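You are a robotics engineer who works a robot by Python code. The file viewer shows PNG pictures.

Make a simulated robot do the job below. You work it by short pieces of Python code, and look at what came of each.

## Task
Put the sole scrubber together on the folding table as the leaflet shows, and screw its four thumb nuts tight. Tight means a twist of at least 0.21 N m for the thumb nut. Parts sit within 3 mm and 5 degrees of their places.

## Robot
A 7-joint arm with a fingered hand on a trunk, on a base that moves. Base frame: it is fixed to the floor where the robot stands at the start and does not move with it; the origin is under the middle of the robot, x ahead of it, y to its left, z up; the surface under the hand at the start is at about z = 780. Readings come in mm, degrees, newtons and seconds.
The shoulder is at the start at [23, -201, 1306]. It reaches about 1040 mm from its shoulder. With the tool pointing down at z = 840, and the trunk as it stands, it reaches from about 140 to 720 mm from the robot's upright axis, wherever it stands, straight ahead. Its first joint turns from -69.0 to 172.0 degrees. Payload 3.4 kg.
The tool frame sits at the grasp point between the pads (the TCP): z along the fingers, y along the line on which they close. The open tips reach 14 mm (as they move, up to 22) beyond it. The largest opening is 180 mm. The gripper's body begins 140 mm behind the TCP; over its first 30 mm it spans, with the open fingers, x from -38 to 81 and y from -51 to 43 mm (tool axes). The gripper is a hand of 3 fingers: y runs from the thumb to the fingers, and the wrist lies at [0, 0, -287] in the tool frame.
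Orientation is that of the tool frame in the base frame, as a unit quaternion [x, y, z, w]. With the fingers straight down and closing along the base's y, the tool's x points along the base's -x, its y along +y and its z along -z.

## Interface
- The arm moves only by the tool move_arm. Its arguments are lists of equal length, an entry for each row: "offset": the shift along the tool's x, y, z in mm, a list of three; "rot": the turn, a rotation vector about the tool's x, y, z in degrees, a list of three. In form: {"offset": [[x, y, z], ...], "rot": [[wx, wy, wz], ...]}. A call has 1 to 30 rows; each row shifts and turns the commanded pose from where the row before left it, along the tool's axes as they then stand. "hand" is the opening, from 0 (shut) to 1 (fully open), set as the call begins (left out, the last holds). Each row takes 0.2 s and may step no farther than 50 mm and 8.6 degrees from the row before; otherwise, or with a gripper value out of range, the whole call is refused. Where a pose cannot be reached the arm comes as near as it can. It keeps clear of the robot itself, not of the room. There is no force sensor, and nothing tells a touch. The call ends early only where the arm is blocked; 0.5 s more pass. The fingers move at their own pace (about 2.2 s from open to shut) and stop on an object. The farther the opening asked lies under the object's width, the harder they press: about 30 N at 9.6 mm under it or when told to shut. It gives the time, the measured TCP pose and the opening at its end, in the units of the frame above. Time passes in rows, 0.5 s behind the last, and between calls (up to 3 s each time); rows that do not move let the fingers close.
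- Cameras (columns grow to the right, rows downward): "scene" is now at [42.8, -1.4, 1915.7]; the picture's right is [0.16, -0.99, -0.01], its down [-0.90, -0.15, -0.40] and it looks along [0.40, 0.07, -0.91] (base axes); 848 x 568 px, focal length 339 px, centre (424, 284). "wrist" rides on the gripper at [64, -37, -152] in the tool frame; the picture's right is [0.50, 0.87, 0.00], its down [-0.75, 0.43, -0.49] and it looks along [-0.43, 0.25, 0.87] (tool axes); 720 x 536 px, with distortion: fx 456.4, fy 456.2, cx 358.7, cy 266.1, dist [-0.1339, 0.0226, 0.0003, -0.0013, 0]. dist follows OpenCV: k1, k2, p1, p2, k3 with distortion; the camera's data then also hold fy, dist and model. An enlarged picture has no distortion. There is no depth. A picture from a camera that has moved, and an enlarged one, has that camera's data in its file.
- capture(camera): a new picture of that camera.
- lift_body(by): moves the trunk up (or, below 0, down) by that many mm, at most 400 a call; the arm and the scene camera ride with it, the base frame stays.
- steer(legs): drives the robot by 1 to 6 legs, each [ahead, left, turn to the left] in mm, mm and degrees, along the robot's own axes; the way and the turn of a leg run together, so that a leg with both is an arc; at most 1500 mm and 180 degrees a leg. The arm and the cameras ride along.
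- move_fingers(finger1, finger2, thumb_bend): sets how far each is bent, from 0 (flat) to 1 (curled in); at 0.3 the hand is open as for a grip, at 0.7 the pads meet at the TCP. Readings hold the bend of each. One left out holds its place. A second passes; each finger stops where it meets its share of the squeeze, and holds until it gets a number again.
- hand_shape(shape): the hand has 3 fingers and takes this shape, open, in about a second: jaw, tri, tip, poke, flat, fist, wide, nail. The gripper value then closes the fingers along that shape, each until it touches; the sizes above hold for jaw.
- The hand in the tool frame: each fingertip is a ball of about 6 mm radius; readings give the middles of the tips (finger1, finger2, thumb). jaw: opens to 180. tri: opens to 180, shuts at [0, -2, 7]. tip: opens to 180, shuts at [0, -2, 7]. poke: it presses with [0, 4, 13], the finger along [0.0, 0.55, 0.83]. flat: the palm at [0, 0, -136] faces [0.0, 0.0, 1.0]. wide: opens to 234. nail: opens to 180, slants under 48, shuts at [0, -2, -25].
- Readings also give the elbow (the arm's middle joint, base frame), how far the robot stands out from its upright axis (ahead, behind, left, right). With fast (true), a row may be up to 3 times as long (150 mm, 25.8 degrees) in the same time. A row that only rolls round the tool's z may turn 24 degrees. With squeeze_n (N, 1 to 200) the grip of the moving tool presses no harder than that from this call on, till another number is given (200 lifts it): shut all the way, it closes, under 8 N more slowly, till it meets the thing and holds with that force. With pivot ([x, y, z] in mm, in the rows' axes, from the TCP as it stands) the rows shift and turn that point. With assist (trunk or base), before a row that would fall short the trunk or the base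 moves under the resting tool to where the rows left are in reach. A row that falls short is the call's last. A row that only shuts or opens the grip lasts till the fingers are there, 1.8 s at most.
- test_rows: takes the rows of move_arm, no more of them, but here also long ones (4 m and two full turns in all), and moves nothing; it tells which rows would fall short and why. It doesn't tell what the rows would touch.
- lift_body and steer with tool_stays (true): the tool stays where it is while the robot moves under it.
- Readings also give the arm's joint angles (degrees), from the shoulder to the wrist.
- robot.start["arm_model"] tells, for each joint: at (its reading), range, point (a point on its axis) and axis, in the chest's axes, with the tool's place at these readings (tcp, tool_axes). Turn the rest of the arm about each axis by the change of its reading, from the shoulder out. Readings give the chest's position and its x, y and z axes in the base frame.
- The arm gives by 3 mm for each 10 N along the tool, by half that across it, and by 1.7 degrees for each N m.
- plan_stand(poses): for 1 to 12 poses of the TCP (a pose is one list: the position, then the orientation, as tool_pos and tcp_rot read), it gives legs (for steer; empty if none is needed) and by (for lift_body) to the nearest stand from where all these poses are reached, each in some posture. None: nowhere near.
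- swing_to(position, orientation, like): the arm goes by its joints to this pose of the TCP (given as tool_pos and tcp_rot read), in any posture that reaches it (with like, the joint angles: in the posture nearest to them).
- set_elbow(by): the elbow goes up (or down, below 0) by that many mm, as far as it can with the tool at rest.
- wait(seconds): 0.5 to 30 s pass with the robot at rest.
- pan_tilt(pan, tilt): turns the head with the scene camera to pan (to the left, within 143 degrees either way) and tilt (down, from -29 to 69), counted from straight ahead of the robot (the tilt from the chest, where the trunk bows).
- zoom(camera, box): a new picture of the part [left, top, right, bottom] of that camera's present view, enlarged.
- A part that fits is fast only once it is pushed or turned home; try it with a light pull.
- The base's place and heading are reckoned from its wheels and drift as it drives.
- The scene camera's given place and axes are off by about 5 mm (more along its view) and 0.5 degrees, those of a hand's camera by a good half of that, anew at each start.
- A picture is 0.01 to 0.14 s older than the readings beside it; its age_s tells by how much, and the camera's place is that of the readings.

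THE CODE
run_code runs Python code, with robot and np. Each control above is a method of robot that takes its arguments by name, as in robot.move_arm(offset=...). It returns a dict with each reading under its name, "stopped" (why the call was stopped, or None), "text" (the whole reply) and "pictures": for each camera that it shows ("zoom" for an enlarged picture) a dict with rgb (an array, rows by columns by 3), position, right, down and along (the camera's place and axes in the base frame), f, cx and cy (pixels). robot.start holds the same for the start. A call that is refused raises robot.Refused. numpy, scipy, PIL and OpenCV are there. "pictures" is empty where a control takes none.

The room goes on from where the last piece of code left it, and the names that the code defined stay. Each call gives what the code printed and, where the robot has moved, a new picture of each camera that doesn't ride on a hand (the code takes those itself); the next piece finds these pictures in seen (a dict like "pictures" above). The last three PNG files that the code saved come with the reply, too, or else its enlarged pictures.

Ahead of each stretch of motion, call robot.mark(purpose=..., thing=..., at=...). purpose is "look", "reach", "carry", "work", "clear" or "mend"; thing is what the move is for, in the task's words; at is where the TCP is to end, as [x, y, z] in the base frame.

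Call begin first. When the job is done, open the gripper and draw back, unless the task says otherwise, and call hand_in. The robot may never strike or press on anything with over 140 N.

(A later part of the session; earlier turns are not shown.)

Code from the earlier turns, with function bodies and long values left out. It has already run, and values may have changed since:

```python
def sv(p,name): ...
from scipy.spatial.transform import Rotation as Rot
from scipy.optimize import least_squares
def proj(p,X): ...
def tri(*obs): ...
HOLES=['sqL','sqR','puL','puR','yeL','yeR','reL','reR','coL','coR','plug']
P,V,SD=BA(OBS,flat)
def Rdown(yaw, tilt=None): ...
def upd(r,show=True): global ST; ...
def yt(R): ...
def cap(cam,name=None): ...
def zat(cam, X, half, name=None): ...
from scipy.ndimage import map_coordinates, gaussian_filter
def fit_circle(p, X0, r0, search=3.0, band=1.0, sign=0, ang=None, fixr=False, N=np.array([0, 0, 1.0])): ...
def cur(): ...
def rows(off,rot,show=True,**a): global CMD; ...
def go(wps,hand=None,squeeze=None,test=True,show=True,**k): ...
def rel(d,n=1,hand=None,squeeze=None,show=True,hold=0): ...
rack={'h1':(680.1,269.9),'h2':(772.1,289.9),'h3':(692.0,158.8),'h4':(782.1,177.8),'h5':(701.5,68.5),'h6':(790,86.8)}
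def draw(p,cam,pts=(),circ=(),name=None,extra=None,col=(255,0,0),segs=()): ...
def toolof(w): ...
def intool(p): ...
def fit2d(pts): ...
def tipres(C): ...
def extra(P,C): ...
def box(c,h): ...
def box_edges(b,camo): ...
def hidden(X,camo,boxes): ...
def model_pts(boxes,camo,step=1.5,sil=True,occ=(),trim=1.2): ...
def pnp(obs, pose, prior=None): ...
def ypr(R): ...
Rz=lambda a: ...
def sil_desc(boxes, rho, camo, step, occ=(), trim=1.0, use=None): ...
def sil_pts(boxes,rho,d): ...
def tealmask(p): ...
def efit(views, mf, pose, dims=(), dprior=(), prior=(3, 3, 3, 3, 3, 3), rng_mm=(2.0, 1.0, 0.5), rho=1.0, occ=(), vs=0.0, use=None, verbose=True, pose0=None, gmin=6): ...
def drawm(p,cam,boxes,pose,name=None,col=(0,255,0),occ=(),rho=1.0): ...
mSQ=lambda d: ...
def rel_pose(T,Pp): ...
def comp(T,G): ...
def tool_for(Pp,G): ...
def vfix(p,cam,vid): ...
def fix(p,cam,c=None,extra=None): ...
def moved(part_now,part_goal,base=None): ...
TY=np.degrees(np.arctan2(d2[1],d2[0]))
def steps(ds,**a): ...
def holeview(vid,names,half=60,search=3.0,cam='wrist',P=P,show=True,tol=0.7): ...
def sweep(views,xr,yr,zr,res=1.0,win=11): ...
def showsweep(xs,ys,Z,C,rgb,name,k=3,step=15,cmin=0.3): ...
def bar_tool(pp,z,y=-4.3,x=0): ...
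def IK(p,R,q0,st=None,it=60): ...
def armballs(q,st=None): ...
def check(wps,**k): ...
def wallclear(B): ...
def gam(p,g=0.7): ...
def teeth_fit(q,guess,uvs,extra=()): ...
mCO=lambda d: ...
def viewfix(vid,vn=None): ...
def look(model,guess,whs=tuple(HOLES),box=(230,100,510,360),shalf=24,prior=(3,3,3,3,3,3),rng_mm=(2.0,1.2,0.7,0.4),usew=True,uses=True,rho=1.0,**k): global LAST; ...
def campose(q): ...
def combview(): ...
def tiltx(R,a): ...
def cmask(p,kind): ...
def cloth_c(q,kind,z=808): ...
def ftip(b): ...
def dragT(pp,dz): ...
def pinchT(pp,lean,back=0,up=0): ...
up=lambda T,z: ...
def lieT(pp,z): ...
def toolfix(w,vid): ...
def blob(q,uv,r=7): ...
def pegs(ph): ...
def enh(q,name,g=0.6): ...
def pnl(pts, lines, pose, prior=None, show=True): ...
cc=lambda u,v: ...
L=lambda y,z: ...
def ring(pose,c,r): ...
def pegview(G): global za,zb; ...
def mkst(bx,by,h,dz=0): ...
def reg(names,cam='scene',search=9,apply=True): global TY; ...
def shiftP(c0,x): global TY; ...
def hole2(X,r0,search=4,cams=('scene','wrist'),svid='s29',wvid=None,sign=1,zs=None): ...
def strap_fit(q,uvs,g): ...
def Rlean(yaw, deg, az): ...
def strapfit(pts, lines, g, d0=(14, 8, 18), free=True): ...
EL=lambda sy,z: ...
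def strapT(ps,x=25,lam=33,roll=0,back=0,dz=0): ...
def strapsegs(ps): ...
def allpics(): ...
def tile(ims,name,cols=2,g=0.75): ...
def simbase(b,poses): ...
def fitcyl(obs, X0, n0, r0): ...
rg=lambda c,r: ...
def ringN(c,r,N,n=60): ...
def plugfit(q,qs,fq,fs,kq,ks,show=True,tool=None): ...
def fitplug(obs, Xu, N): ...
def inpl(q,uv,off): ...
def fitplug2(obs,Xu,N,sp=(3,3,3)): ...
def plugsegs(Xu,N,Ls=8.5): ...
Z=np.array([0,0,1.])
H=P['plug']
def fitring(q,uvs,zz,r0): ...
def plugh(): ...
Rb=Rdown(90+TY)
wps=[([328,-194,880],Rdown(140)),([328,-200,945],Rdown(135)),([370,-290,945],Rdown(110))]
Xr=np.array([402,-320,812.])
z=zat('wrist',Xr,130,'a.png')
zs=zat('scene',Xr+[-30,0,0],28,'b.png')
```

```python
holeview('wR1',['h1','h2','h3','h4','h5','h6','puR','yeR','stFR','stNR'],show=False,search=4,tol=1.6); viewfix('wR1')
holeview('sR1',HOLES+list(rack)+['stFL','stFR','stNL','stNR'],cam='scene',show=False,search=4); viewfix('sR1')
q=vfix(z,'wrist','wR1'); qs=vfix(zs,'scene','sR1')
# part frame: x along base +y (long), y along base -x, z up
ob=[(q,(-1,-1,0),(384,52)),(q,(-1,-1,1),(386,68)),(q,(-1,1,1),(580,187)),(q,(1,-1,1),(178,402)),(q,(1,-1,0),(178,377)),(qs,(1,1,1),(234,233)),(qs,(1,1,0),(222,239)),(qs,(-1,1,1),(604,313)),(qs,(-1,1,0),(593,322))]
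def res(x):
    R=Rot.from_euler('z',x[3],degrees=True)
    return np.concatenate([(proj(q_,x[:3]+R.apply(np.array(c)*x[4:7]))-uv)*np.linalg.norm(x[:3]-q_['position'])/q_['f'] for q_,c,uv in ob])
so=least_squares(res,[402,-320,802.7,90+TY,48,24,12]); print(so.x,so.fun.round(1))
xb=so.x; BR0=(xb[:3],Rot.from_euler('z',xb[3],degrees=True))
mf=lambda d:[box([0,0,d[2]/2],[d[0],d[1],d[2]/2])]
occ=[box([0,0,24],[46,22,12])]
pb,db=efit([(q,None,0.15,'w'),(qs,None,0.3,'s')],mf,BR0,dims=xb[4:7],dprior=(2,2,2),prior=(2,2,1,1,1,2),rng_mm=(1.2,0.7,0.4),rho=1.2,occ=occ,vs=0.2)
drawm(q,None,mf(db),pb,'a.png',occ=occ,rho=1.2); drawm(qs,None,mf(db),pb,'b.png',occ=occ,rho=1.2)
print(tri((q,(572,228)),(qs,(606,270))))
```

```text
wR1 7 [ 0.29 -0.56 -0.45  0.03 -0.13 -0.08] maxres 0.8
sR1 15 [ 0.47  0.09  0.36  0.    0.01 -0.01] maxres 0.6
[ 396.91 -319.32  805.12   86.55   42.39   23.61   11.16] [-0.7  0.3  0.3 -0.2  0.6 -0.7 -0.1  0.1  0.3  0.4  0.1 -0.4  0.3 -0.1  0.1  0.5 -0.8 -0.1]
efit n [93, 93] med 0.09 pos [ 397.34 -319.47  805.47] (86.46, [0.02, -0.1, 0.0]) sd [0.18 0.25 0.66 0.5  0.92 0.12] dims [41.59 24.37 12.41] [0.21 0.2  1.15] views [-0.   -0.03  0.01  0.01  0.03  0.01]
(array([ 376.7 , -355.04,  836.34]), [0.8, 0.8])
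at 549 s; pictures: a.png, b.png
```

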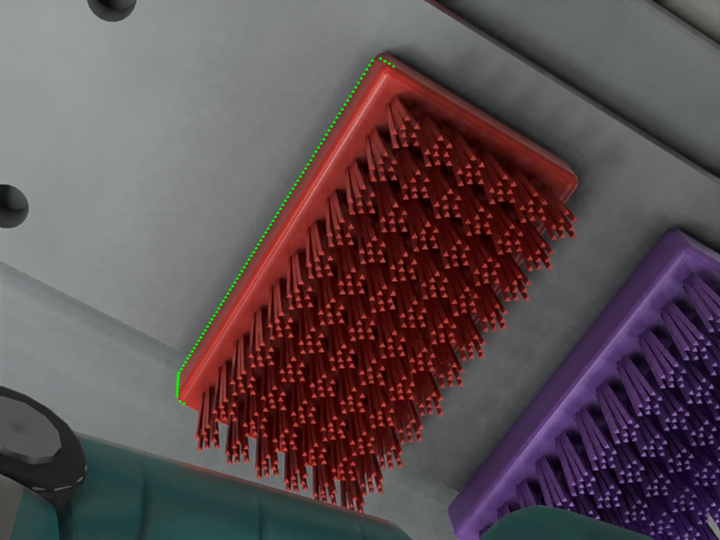

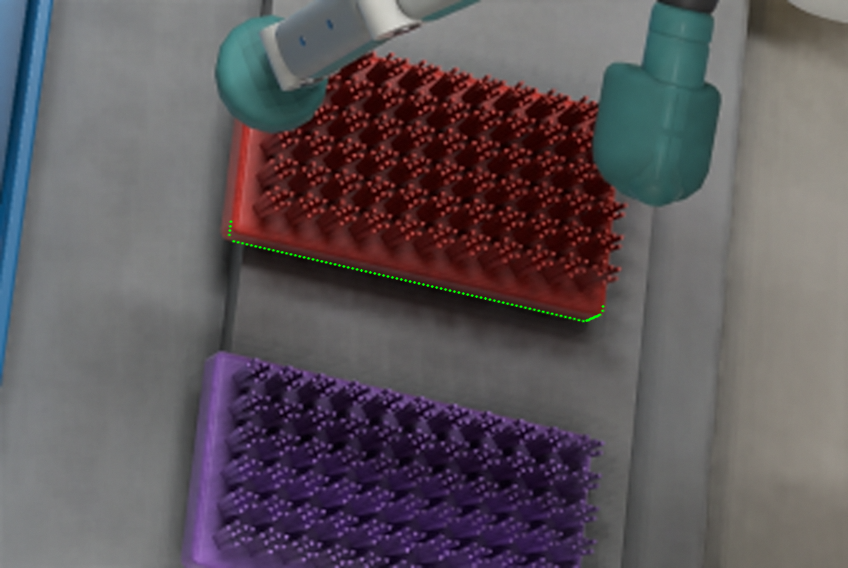

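```python
occ=[box([0,0,22],[39,21.5,10])]
pb,db=efit([(q,None,0.15,'w'),(qs,None,0.3,'s')],mf,(xb[:3],pb[1]),dims=[42.4,23.8,12],dprior=(2,2,2),prior=(2,2,2,.5,.5,2),rng_mm=(1.0,0.6,0.4),rho=1.2,occ=occ,vs=0.2)
drawm(q,None,mf(db),pb,'a.png',occ=occ,rho=1.2); drawm(qs,None,mf(db),pb,'b.png',occ=occ,rho=1.2)
u=np.array([np.cos(np.radians(TY)),np.sin(np.radians(TY)),0]); m=(P['h1']+P['h2'])/2; print(m,(pb[0]-m)@u,np.cross(u,pb[0]-m)[2])
zl=zat('scene',[830,-150,930],80,'c.png')
```

```text
efit n [148, 120] med 0.1 pos [ 397.3  -320.23  803.7 ] (86.42, [0.07, -0.09, 0.0]) sd [0.16 0.17 0.66 0.36 0.48 0.1 ] dims [41.97 23.93 12.04] [0.15 0.13 0.92] views [-0.05 -0.   -0.01  0.05 -0.01 -0.  ]
[ 472.27 -323.77  802.66] -75.05330415932193 -1.079889203024842
at 549 s; pictures: a.png, b.png, c.png
```

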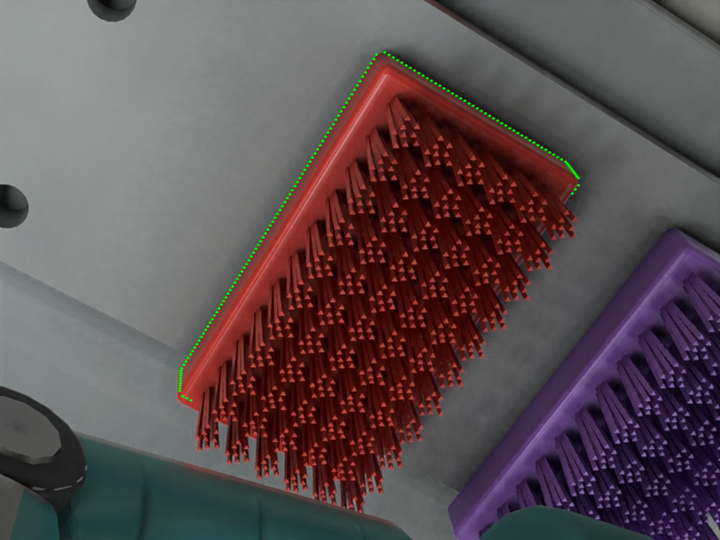

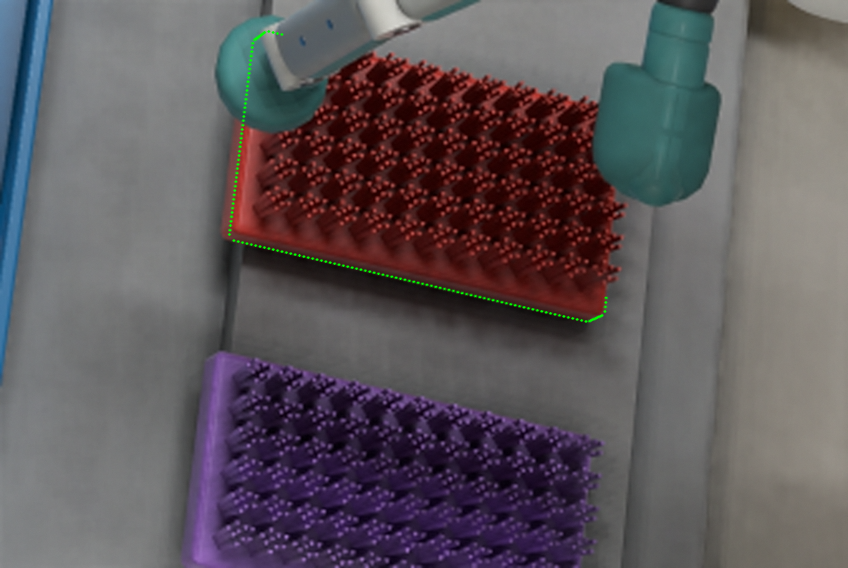

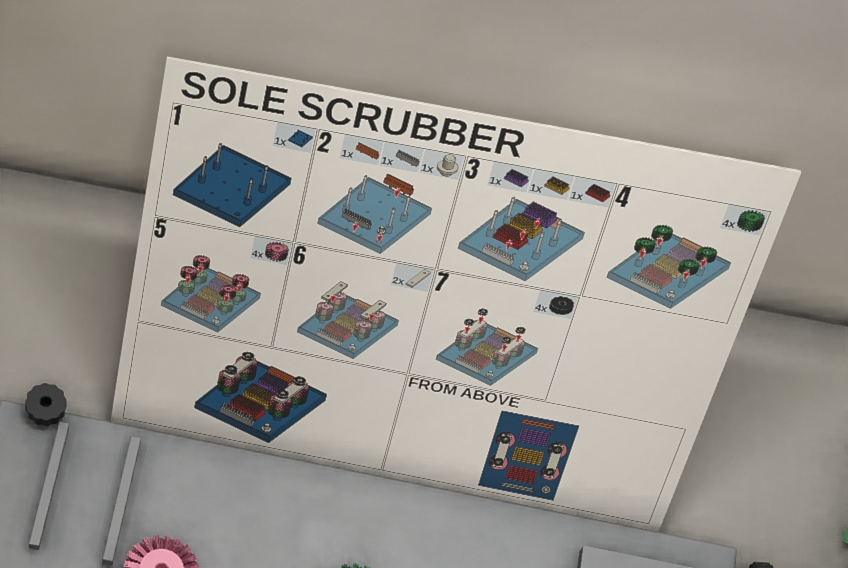

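```python
BM=[box([0,0,6],[42.7,23.9,6])]; BOCC=[box([0,0,22],[39.5,21.5,10])]
pr=(np.array([397.2,-319.4,802.9]),Rot.from_euler('z',86.45,degrees=True))
def brush_tool(pp,flip=False,y=30,z=14.7):
    # part x along the long axis; tool +y along part +y (or -y if flip)
    R=pp[1]*Rdown(180 if flip else 0); return (pp[0]+pp[1].apply([0,y if flip else -y,z]),R)
tp=brush_tool(pr); print(tp[0],yt(tp[1]))
T=toolfix(cap('wrist'),'wR1'); err=T[0]-CMD[0]; print('tool-cmd',err)
r=go([(tp[0]-err+[0,0,25],tp[1]),(tp[0]-err,tp[1])],v=22,blend=10)
r=upd(robot.move_fingers(finger1=0.455,finger2=0.455),False)
look(None,pr,whs=('h1','h2','h3','h4','h5','h6'),box=(330,100,700,380),shalf=30)
print('tool',toolfix(LAST['w'],LAST['wv'])[0],'want',tp[0])
```

```text
[ 427.14 -321.26  817.6 ] (86.45, [0.0, 0.0, 0.0])
tool-cmd [-0.74  0.46 -0.33]
t 550.9 stop None pos [427.5, -319.5, 816.1] yaw/tilt (86.68, [0.09, 0.24, 0.0]) gap 66.5 bend [0.39, 0.39, 1.0] 
  tips [[65.2, 38.1, 8.1], [-65.4, 37.5, 6.8], [-0.1, 54.1, -38.3]] 
  q [21.0, 69.0, -59.4, 108.5, -123.5, 64.7, 44.2] elb [215.9, -549.8, 1275.7] base [119.6, -0.2, -0.0] chest [123.8, -7.9, 1421.8]
  cmd [ 427.88 -321.72  817.93] (86.45, [0.0, 0.0, 0.0]) meas-cmd [-0.38  2.22 -1.83] [0.09 0.24 0.23]
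w29 ['h1', 'h2', 'h3', 'h4'] [-0.43 -1.69  0.36 -0.01 -0.05  0.07] maxres 0.5
s29 31 [-0.7  -0.31 -0.86  0.02 -0.03  0.03] maxres 3.1
tool [ 427.4  -321.82  817.11] want [ 427.14 -321.26  817.6 ]
at 552 s; pictures: scene, a.png, b.png
```

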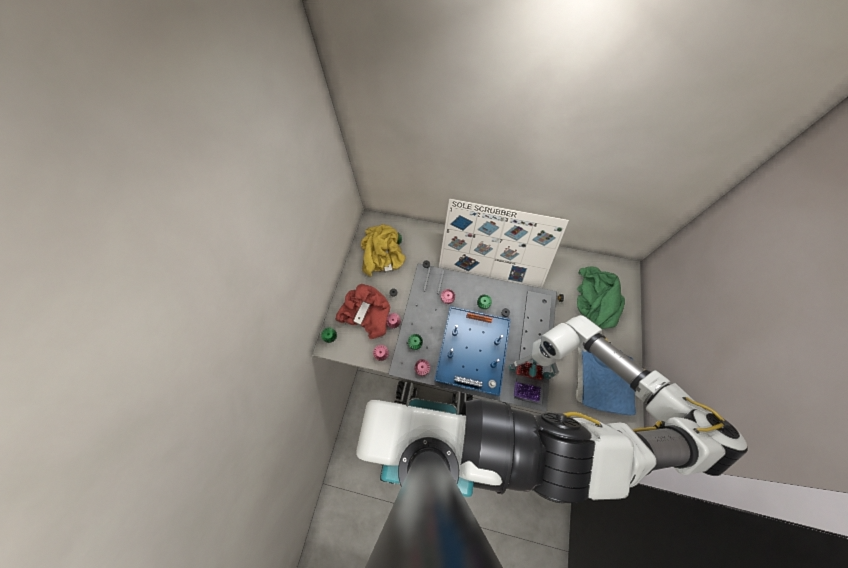

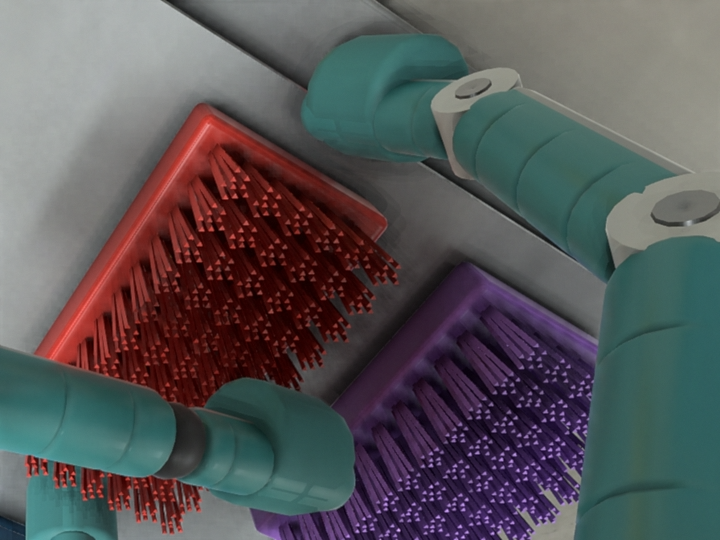

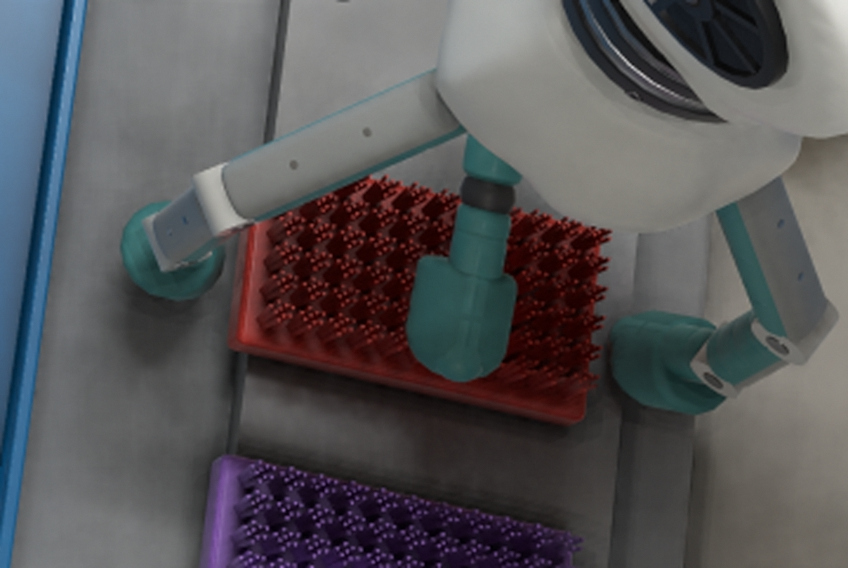

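```python
r=upd(robot.move_fingers(finger1=0.512,finger2=0.512))
robot.mark(purpose='carry',thing='red brush',at=[400,-114,822])
r=rel([0,0,30],4)
p,R=cur(); g=(pr[0]+[0,0,30],pr[1])
def lookb(guess,whs,**k): return look(BM,guess,whs=whs,box=(330,100,640,400),shalf=24,rho=1.2,occ=BOCC,**k)
pb=lookb(g,('h1','h2','h3','h4','h5','h6'))
```

```text
t 553.7 stop None pos [426.8, -318.5, 817.7] yaw/tilt (86.19, [-0.08, 0.08, 0.0]) gap 61.6 bend [0.44, 0.51, 1.0] 
  tips [[57.6, 29.7, 6.9], [-43.1, 25.1, 7.1], [-0.1, 54.1, -38.3]] 
  q [21.0, 68.9, -59.4, 108.9, -124.1, 65.0, 45.3] elb [215.9, -549.8, 1275.7] base [119.6, -0.1, -0.0] chest [123.0, -6.0, 1421.1]
t 555.0 stop None pos [427.8, -322.0, 846.0] yaw/tilt (86.19, [0.07, -0.25, 0.0]) gap 59.2 bend [0.48, 0.5, 1.0] 
  tips [[51.6, 25.3, 8.1], [-43.6, 27.5, 7.4], [-0.1, 54.1, -38.3]] 
  q [21.9, 71.8, -58.0, 112.5, -121.7, 66.6, 45.6] elb [211.8, -554.0, 1292.4] base [119.6, -0.3, -0.0] chest [123.0, -7.1, 1420.9]
  cmd [ 427.88 -321.72  847.93] (86.45, [0.0, 0.0, 0.0]) meas-cmd [-0.08 -0.28 -1.93] [ 0.07 -0.25 -0.26]
w30 ['h1', 'h2', 'h3', 'h4', 'h5'] [ 0.61 -0.98  0.12  0.02 -0.06 -0.08] maxres 0.8
s30 15 [ 0.11  0.07 -0.01  0.   -0.01 -0.01] maxres 1.0
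efit n [119, 103] med 0.18 pos [ 398.56 -320.03  839.9 ] (85.49, [2.41, -1.86, 0.0]) sd [0.24 0.19 0.53 0.49 1.48 0.13] dims [] [] views [ 0.09 -0.01  0.02 -0.08  0.01  0.01]
tool by cam [ 427.9  -321.08  846.91]
at 555 s; pictures: scene, a.png, b.png
```

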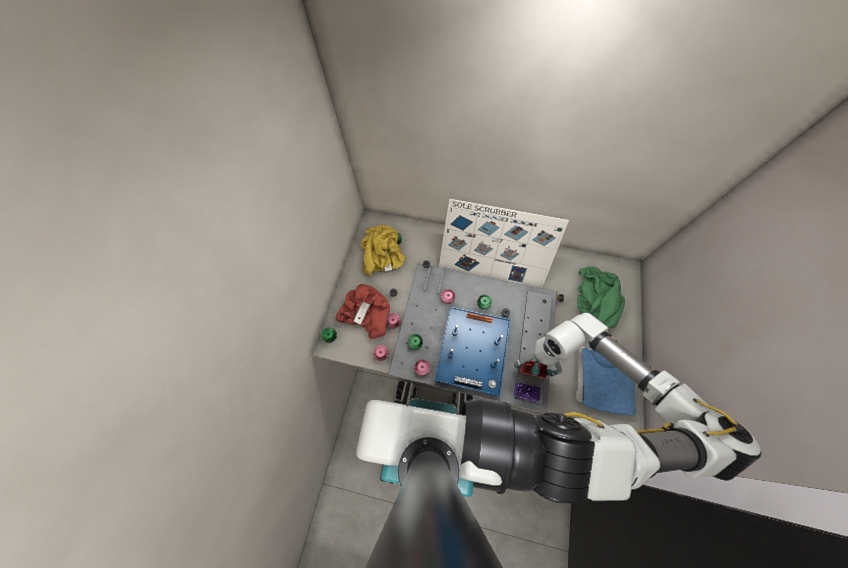

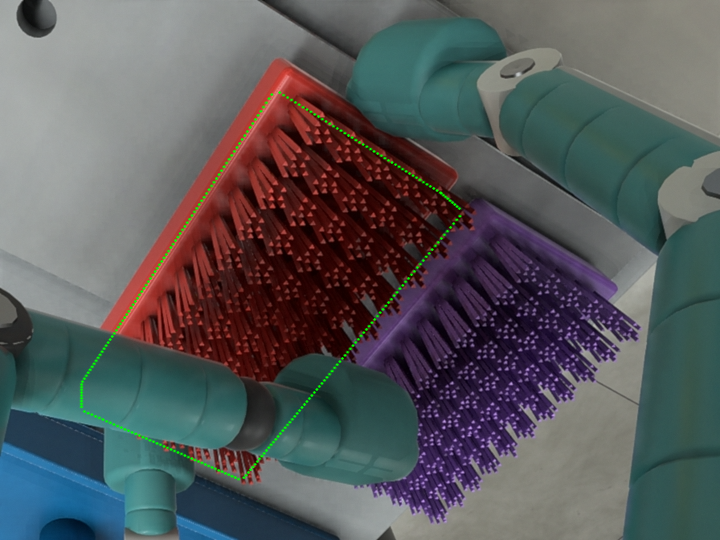

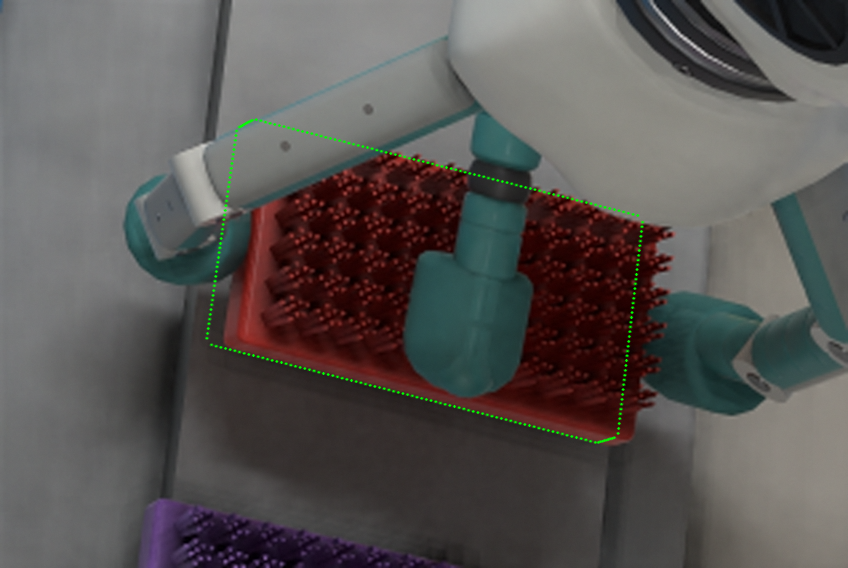

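```python
def refit(g,prior=(2,2,2,3,3,3),rng_mm=(1.2,0.7,0.4),**k):
    p=efit([(LAST['q'],None,0.15,'w'),(LAST['qs'],None,0.3,'s')],lambda d:BM,g,vs=0.2,prior=prior,rng_mm=rng_mm,rho=1.2,occ=BOCC,**k)
    drawm(LAST['q'],None,BM,p,'a.png',rho=1.2,occ=BOCC);drawm(LAST['qs'],None,BM,p,'b.png',rho=1.2,occ=BOCC); return p
def corners(ob,g,prior=(6,6,6,8,8,8)):
    return pnp([(q_,None,np.array(c)*[42.2,23.4,11.2]+[0,0,0.4],np.array(uv),1.5) for q_,c,uv in ob],g,prior=np.array(prior,float))
q,qs=LAST['q'],LAST['qs']
g2=corners([(q,(-1,-1,0),(283,59)),(q,(-1,-1,1),(288,72)),(q,(-1,1,1),(458,177)),(qs,(1,1,1),(241,339)),(qs,(1,1,0),(226,346)),(qs,(-1,1,1),(634,435)),(qs,(-1,1,0),(622,443))],g); print(g2[0],ypr(g2[1]))
pb=refit(g2)
```

```text
pnp res [-3.8 -0.4  0.4 -1.3  2.5  1.1 -0.6  0.3  0.2  0.1  0.6  0.3 -3.  -1.1  0.5 -1.   0.1  0.1 -0.2 -0.1]
[ 399.91 -325.69  833.44] (85.8, [1.09, -1.39, 0.0])
efit n [113, 113] med 0.19 pos [ 399.78 -325.22  832.43] (85.5, [2.68, -0.63, 0.0]) sd [0.23 0.18 0.51 0.46 1.45 0.11] dims [] [] views [-0.05  0.01 -0.01  0.05 -0.01 -0.  ]
at 555 s; pictures: a.png, b.png
```

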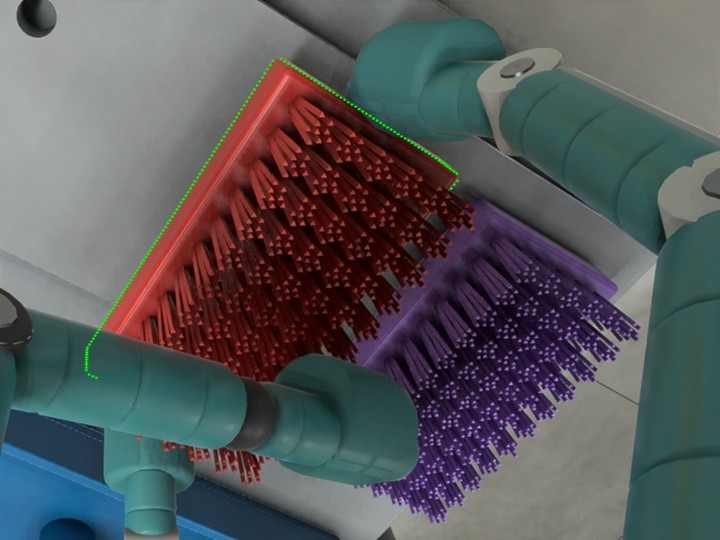

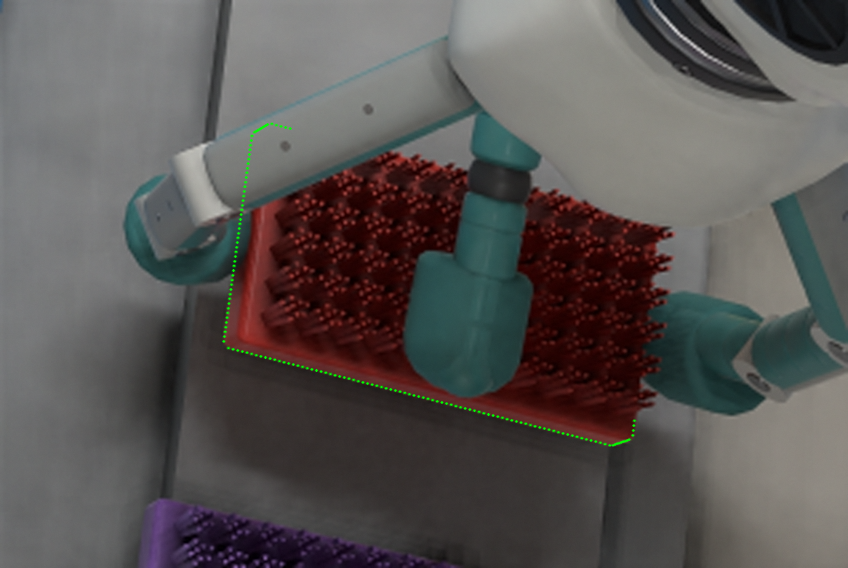

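```python
def seat(a,b,h=0,flip=False): 
    d=P[a]-P[b]; return ((P[a]+P[b])/2+[0,0,h],Rot.from_euler('z',np.arctan2(d[1],d[0])+(np.pi if flip else 0)))
G=seat('reL','reR',14); tp=moved(pb,G); print(G[0],tp[0],yt(tp[1]))
p,R=cur()
wps=[([p[0],p[1]+10,945],R),([tp[0][0],tp[0][1],948],tp[1]),tp]
check(wps,blend=25)
r=go(wps,blend=25)
pb=lookb(G,('yeL','yeR','puL','puR','stFR','stNR'),prior=(2,2,2,2,2,2))
```

```text
[ 370.12 -111.83  820.42] [ 398.31 -107.16  835.43] (87.36, [-2.69, 0.59, 0.0])
rows 13 q end [  28.   41.  -67.  117. -139.   92.   69.] err 0.2 clear {'right': (68, 'elbow'), 'left': (498, 'wrist'), 'far': (423, 'wrist'), 'table': (177, 'hand')} | every row is in reach
t 558.3 stop None pos [398.9, -105.8, 836.1] yaw/tilt (87.08, [-2.42, 0.39, 0.0]) gap 58.8 bend [0.48, 0.49, 1.0] 
  tips [[50.3, 24.6, 8.1], [-43.8, 28.5, 5.3], [-0.1, 54.1, -38.3]] 
  q [27.9, 41.6, -66.9, 116.9, -139.4, 91.6, 69.0] elb [298.9, -433.0, 1154.9] base [119.6, -0.3, -0.0] chest [123.7, -6.0, 1421.5]
  cmd [ 398.31 -107.16  835.43] (87.36, [-2.69, 0.59, 0.0]) meas-cmd [0.59 1.36 0.67] [ 0.27 -0.22 -0.28]
w31 ['yeL', 'yeR', 'puL'] [ 0.28 -1.69 -0.   -0.04 -0.05 -0.  ] maxres 0.3
s31 ['h5', 'h6', 'stFL', 'stNL', 'stNR'] [ 0.06  0.05 -0.05  0.01 -0.01  0.01] maxres 0.5
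efit n [76, 123] med 0.45 pos [ 369.81 -110.68  820.88] (86.74, [-0.57, 0.22, 0.0]) sd [0.24 0.19 0.67 0.88 1.45 0.22] dims [] [] views [ 0.01  0.02 -0.   -0.01 -0.01  0.01]
tool by cam [ 397.13 -105.41  836.74]
at 558 s; pictures: scene, a.png, b.png
```

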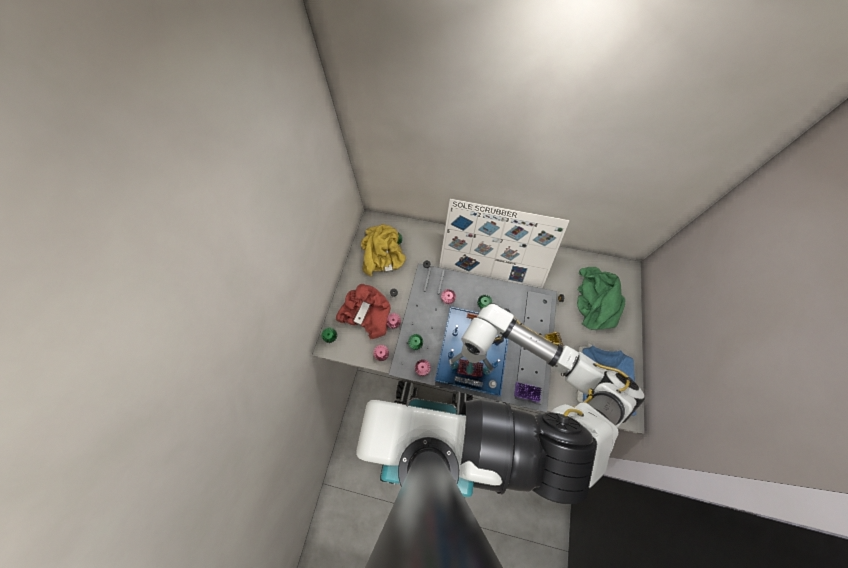

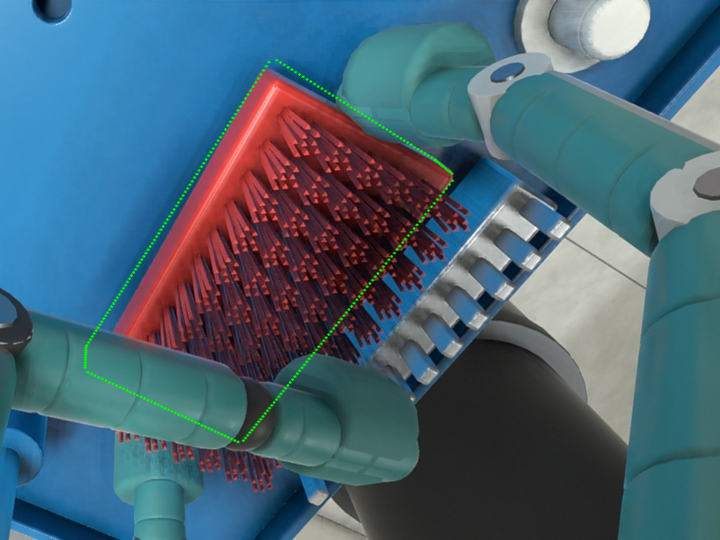

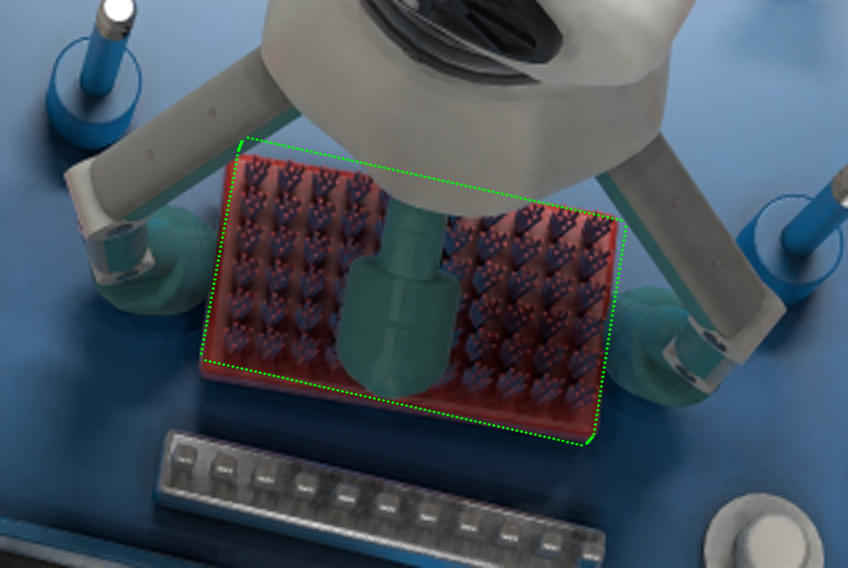

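```python
def cimg(q,kind):
    a=gaussian_filter(q['rgb'].astype(np.float32),(0.6,0.6,0)); R_,G_,B_=a[...,0],a[...,1],a[...,2]; S=a.sum(-1)+40
    i={'red':(R_-np.maximum(G_,B_))/S,'yellow':(np.minimum(R_,G_*1.2)-B_-8)/S,'purple':(np.minimum(R_*1.25,B_)-G_*1.25)/S}[kind]
    lo,hi={'red':(-0.10,0.12),'yellow':(0.0,0.18),'purple':(-0.02,0.08)}[kind]
    v=np.clip((i-lo)/(hi-lo),0,1)*200; im=np.zeros_like(q['rgb']); im[...,0]=v; t=tealmask(q); im[t]=q['rgb'][t]
    o=dict(q); o['rgb']=im; return o
def bfit(g,kind,prior=(3,3,2,3,3,4),rng_mm=(4,2.5,1.2,0.6),uses=True,pose0=None):
    V_=[(cimg(LAST['q'],kind),None,0.15,'w')]+([(cimg(LAST['qs'],kind),None,0.3,'s')] if uses else [])
    p=efit(V_,lambda d:BM,g,vs=0.2,prior=prior,rng_mm=rng_mm,rho=1.2,occ=BOCC,pose0=pose0,gmin=15)
    drawm(LAST['q'],None,BM,p,'a.png',rho=1.2,occ=BOCC);drawm(LAST['qs'],None,BM,p,'b.png',rho=1.2,occ=BOCC); return p
pb=bfit((G[0]+[-1.5,1,0],Rot.from_euler('z',89,degrees=True)),'red'); sv(cimg(LAST['q'],'red'),'c.png')
```

```text
efit n [109, 153] med 0.2 pos [ 368.11 -109.27  822.66] (89.95, [0.4, 0.68, -0.0]) sd [0.23 0.16 0.55 0.5  1.52 0.12] dims [] [] views [-0.09 -0.26  0.02  0.08  0.26  0.  ]
at 558 s; pictures: a.png, b.png, c.png
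```

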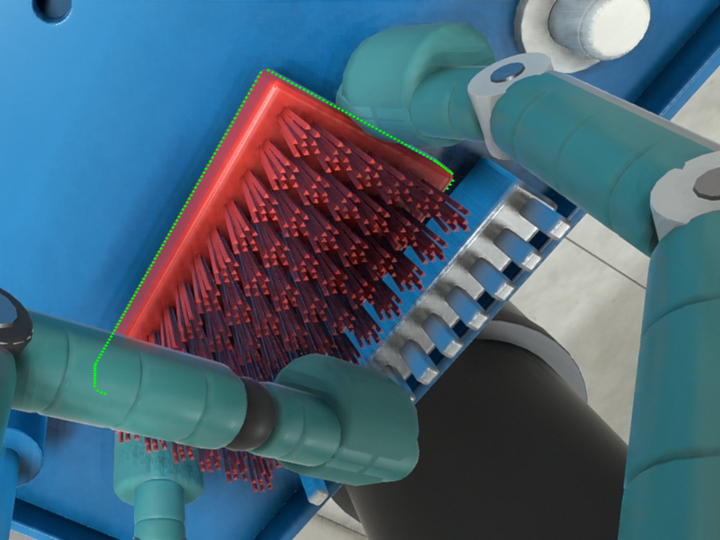

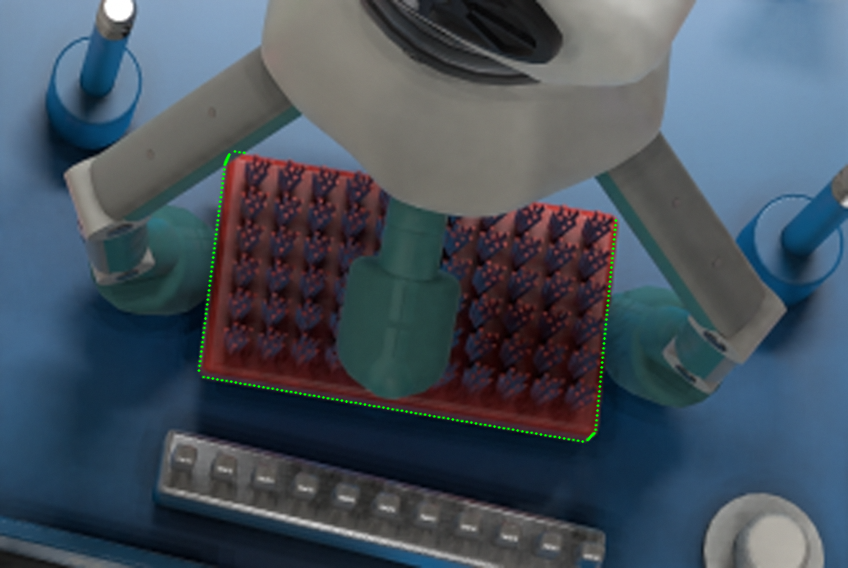

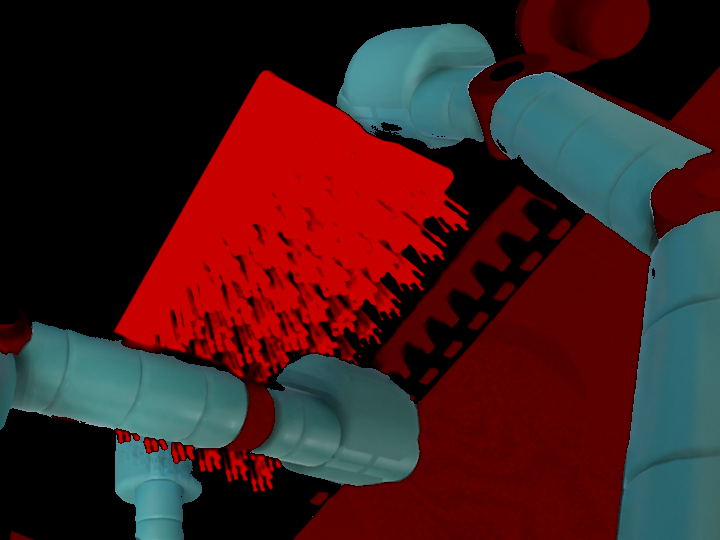

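```python
def lookc(g,kind,whs,**k):
    look(None,g,whs=whs,box=(330,100,640,400),shalf=22); return bfit(g,kind,**k)
G=seat('reL','reR',11.5); pb_=(pb[0],Rot.from_euler('z',ypr(pb[1])[0],degrees=True))
r=go([moved(pb_,G)],v=6,w=2)
pb=lookc(G,'red',('yeL','yeR','puL','puR'),prior=(2,2,1.5,1.5,1.5,3),rng_mm=(2.5,1.2,0.6)); print(pb[0]-G[0],ypr(pb[1])[0]-ypr(G[1])[0])
```

```text
t 560.1 stop None pos [401.4, -111.3, 831.2] yaw/tilt (83.59, [-2.63, 0.88, 0.0]) gap 58.8 bend [0.48, 0.49, 1.0] 
  tips [[50.3, 24.6, 8.1], [-43.8, 28.5, 5.3], [-0.1, 54.1, -38.3]] 
  q [27.1, 41.8, -66.1, 116.0, -139.5, 91.1, 71.3] elb [292.3, -436.8, 1154.8] base [119.6, -0.2, -0.0] chest [123.7, -5.9, 1421.5]
  cmd [ 400.39 -111.59  830.69] (83.82, [-2.65, 0.75, 0.0]) meas-cmd [1.01 0.29 0.51] [ 0.02  0.11 -0.24]
w32 ['yeL', 'yeR', 'puL'] [-0.17 -1.96  0.18 -0.04 -0.02 -0.01] maxres 0.3
s32 ['h5', 'h6', 'stFL', 'stNL', 'stNR'] [ 0.31  0.03  0.2   0.01 -0.01  0.  ] maxres 0.5
efit n [112, 157] med 0.2 pos [ 370.82 -112.    817.57] (86.51, [0.17, 0.15, -0.0]) sd [0.2  0.16 0.53 0.48 1.12 0.11] dims [] [] views [-0.13 -0.23  0.01  0.14  0.23 -0.02]
[ 0.7  -0.17 -0.35] 0.10000000000000853
at 560 s; pictures: scene, a.png, b.png
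```

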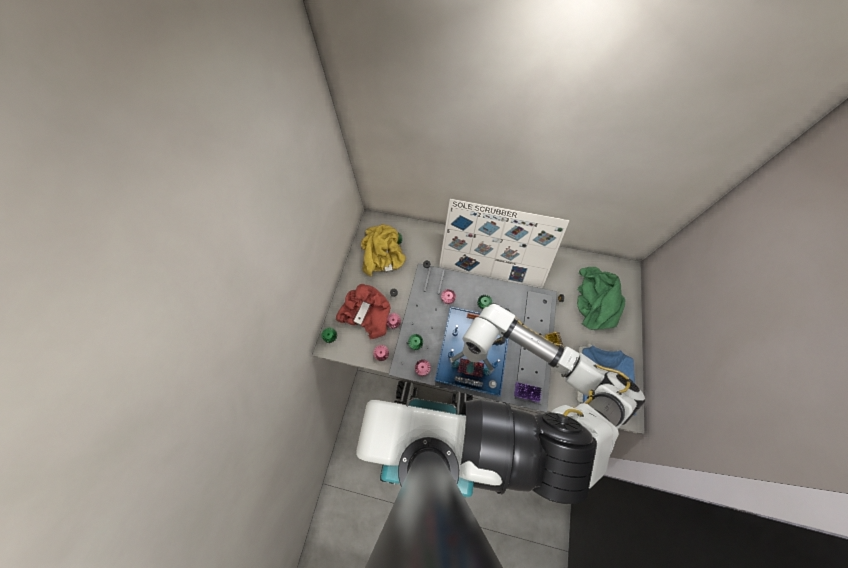

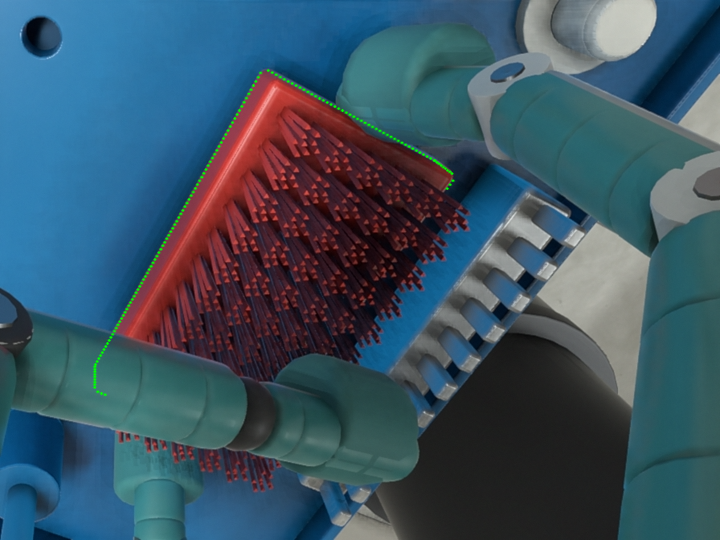

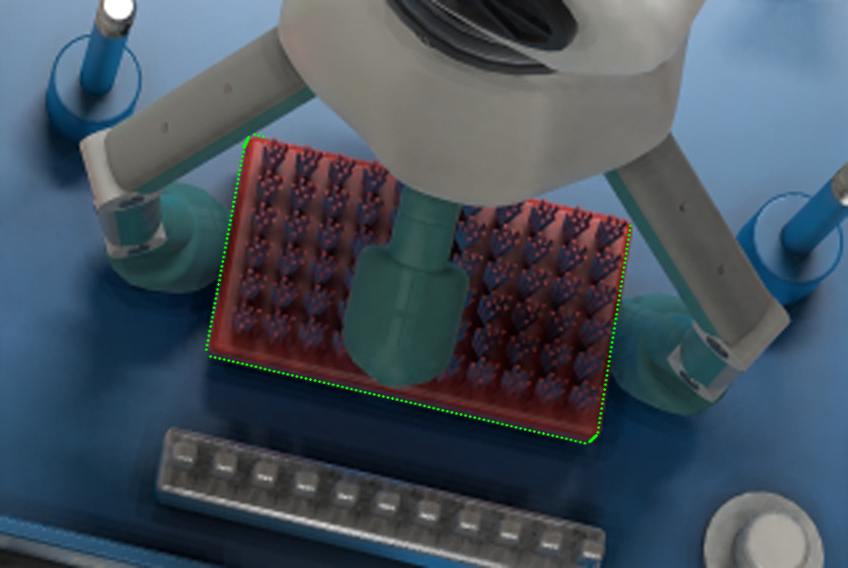

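```python
robot.mark(purpose='work',thing='red brush',at=[400,-111,820])
r=steps([[-0.7,0.2,-1],[0,0,-2],[0,0,-2],[0,0,-2.5],[0,0,-2.5],[0,0,-2]])
G=seat('reL','reR',0)
pb=lookc((G[0]+[0,0,2],G[1]),'red',('yeL','yeR','puL','puR'),prior=(2,2,3,2,2,3),rng_mm=(2.5,1.2,0.6)); print(pb[0]-G[0],ypr(pb[1])[0]-ypr(G[1])[0])
```

```text
t 561.9 stop None pos [397.1, -111.3, 824.3] yaw/tilt (84.32, [-1.56, 1.21, 0.0]) gap 59.1 bend [0.48, 0.5, 1.0] 
  tips [[49.6, 23.7, 8.3], [-45.2, 24.1, 7.7], [-0.1, 54.1, -38.3]] 
  q [26.4, 42.1, -66.1, 115.1, -139.0, 89.2, 70.0] elb [290.0, -434.6, 1157.0] base [119.6, -0.3, -0.0] chest [122.0, -4.9, 1421.7]
  cmd [ 399.69 -111.39  818.69] (83.82, [-2.65, 0.75, 0.0]) meas-cmd [-2.59  0.09  5.61] [1.1  0.48 0.48]
w33 ['yeL', 'yeR', 'puL'] [ 1.74 -1.19  0.4  -0.03 -0.06 -0.08] maxres 0.2
s33 ['h4', 'h5', 'h6', 'stFL', 'stNL', 'stNR'] [ 0.22 -0.01  0.07  0.01 -0.    0.01] maxres 0.4
efit n [111, 138] med 0.24 pos [ 370.84 -111.37  812.21] (85.79, [-0.22, 0.61, 0.0]) sd [0.24 0.16 0.63 0.5  1.7  0.12] dims [] [] views [-0.05 -0.1   0.02  0.06  0.11  0.  ]
[0.72 0.45 5.79] -0.6199999999999903
at 562 s; pictures: scene, a.png, b.png
```

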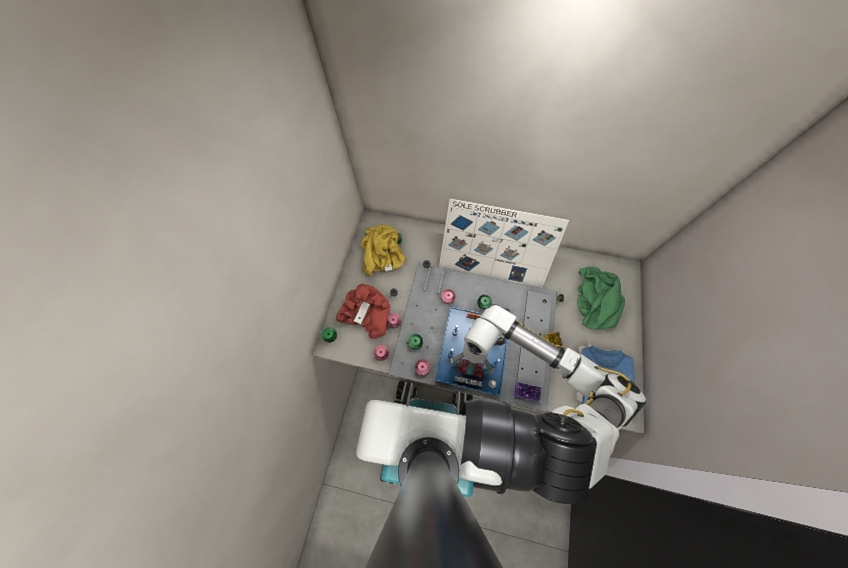

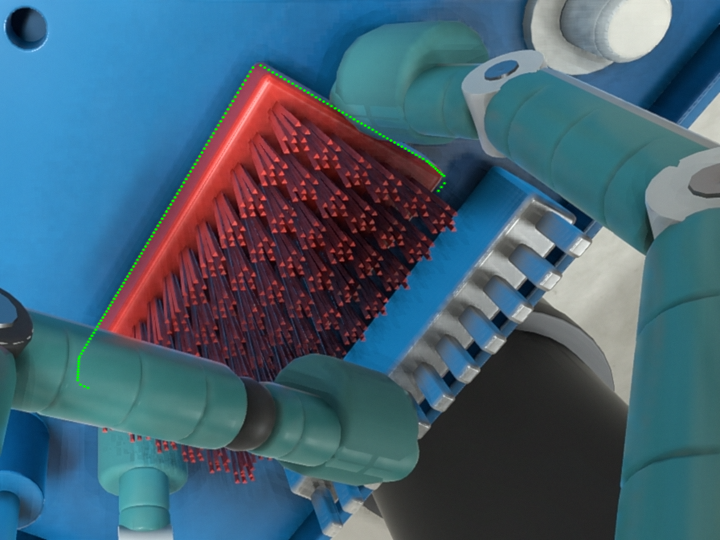

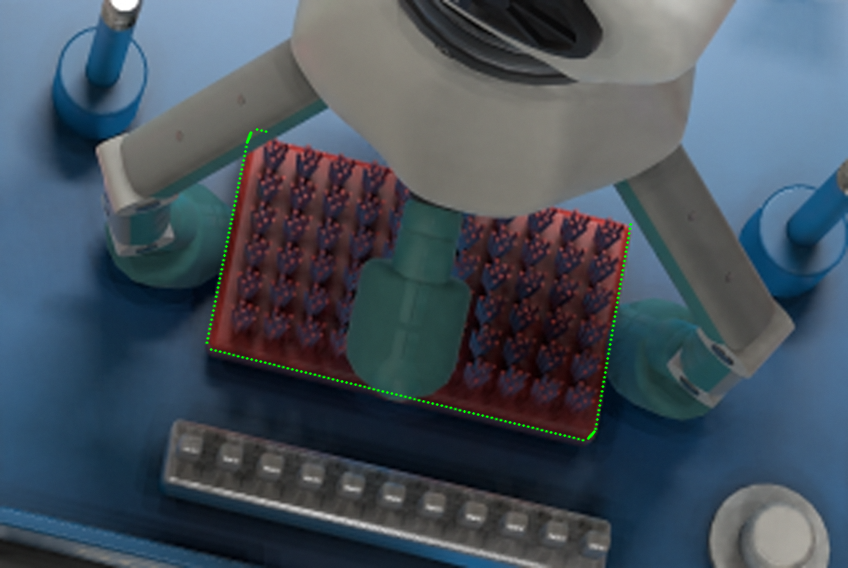

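```python
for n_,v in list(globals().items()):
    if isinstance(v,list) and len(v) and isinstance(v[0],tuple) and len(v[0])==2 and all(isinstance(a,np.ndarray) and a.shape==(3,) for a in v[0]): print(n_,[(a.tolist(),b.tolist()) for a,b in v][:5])
enh(LAST['qs'],'b.png',0.55); zy=zat('scene',[490,-400,815],22,'c.png')
gs=seat('reL','reR',6); drawm(LAST['q'],None,BM,gs,'a.png',rho=1.2,occ=BOCC);
```

```text
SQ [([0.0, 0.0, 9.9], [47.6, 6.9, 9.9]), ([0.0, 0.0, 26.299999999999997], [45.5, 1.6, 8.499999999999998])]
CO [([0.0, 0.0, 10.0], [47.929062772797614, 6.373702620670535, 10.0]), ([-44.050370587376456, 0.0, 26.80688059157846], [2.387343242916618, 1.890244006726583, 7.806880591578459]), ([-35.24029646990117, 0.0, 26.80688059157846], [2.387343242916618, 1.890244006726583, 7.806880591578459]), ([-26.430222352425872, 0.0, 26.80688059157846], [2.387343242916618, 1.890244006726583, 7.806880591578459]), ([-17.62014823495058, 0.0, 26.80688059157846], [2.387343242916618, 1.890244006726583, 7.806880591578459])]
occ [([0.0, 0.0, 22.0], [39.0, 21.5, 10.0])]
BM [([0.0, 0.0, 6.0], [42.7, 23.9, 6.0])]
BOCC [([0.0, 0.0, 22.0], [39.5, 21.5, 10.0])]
at 562 s; pictures: b.png, c.png, a.png
```

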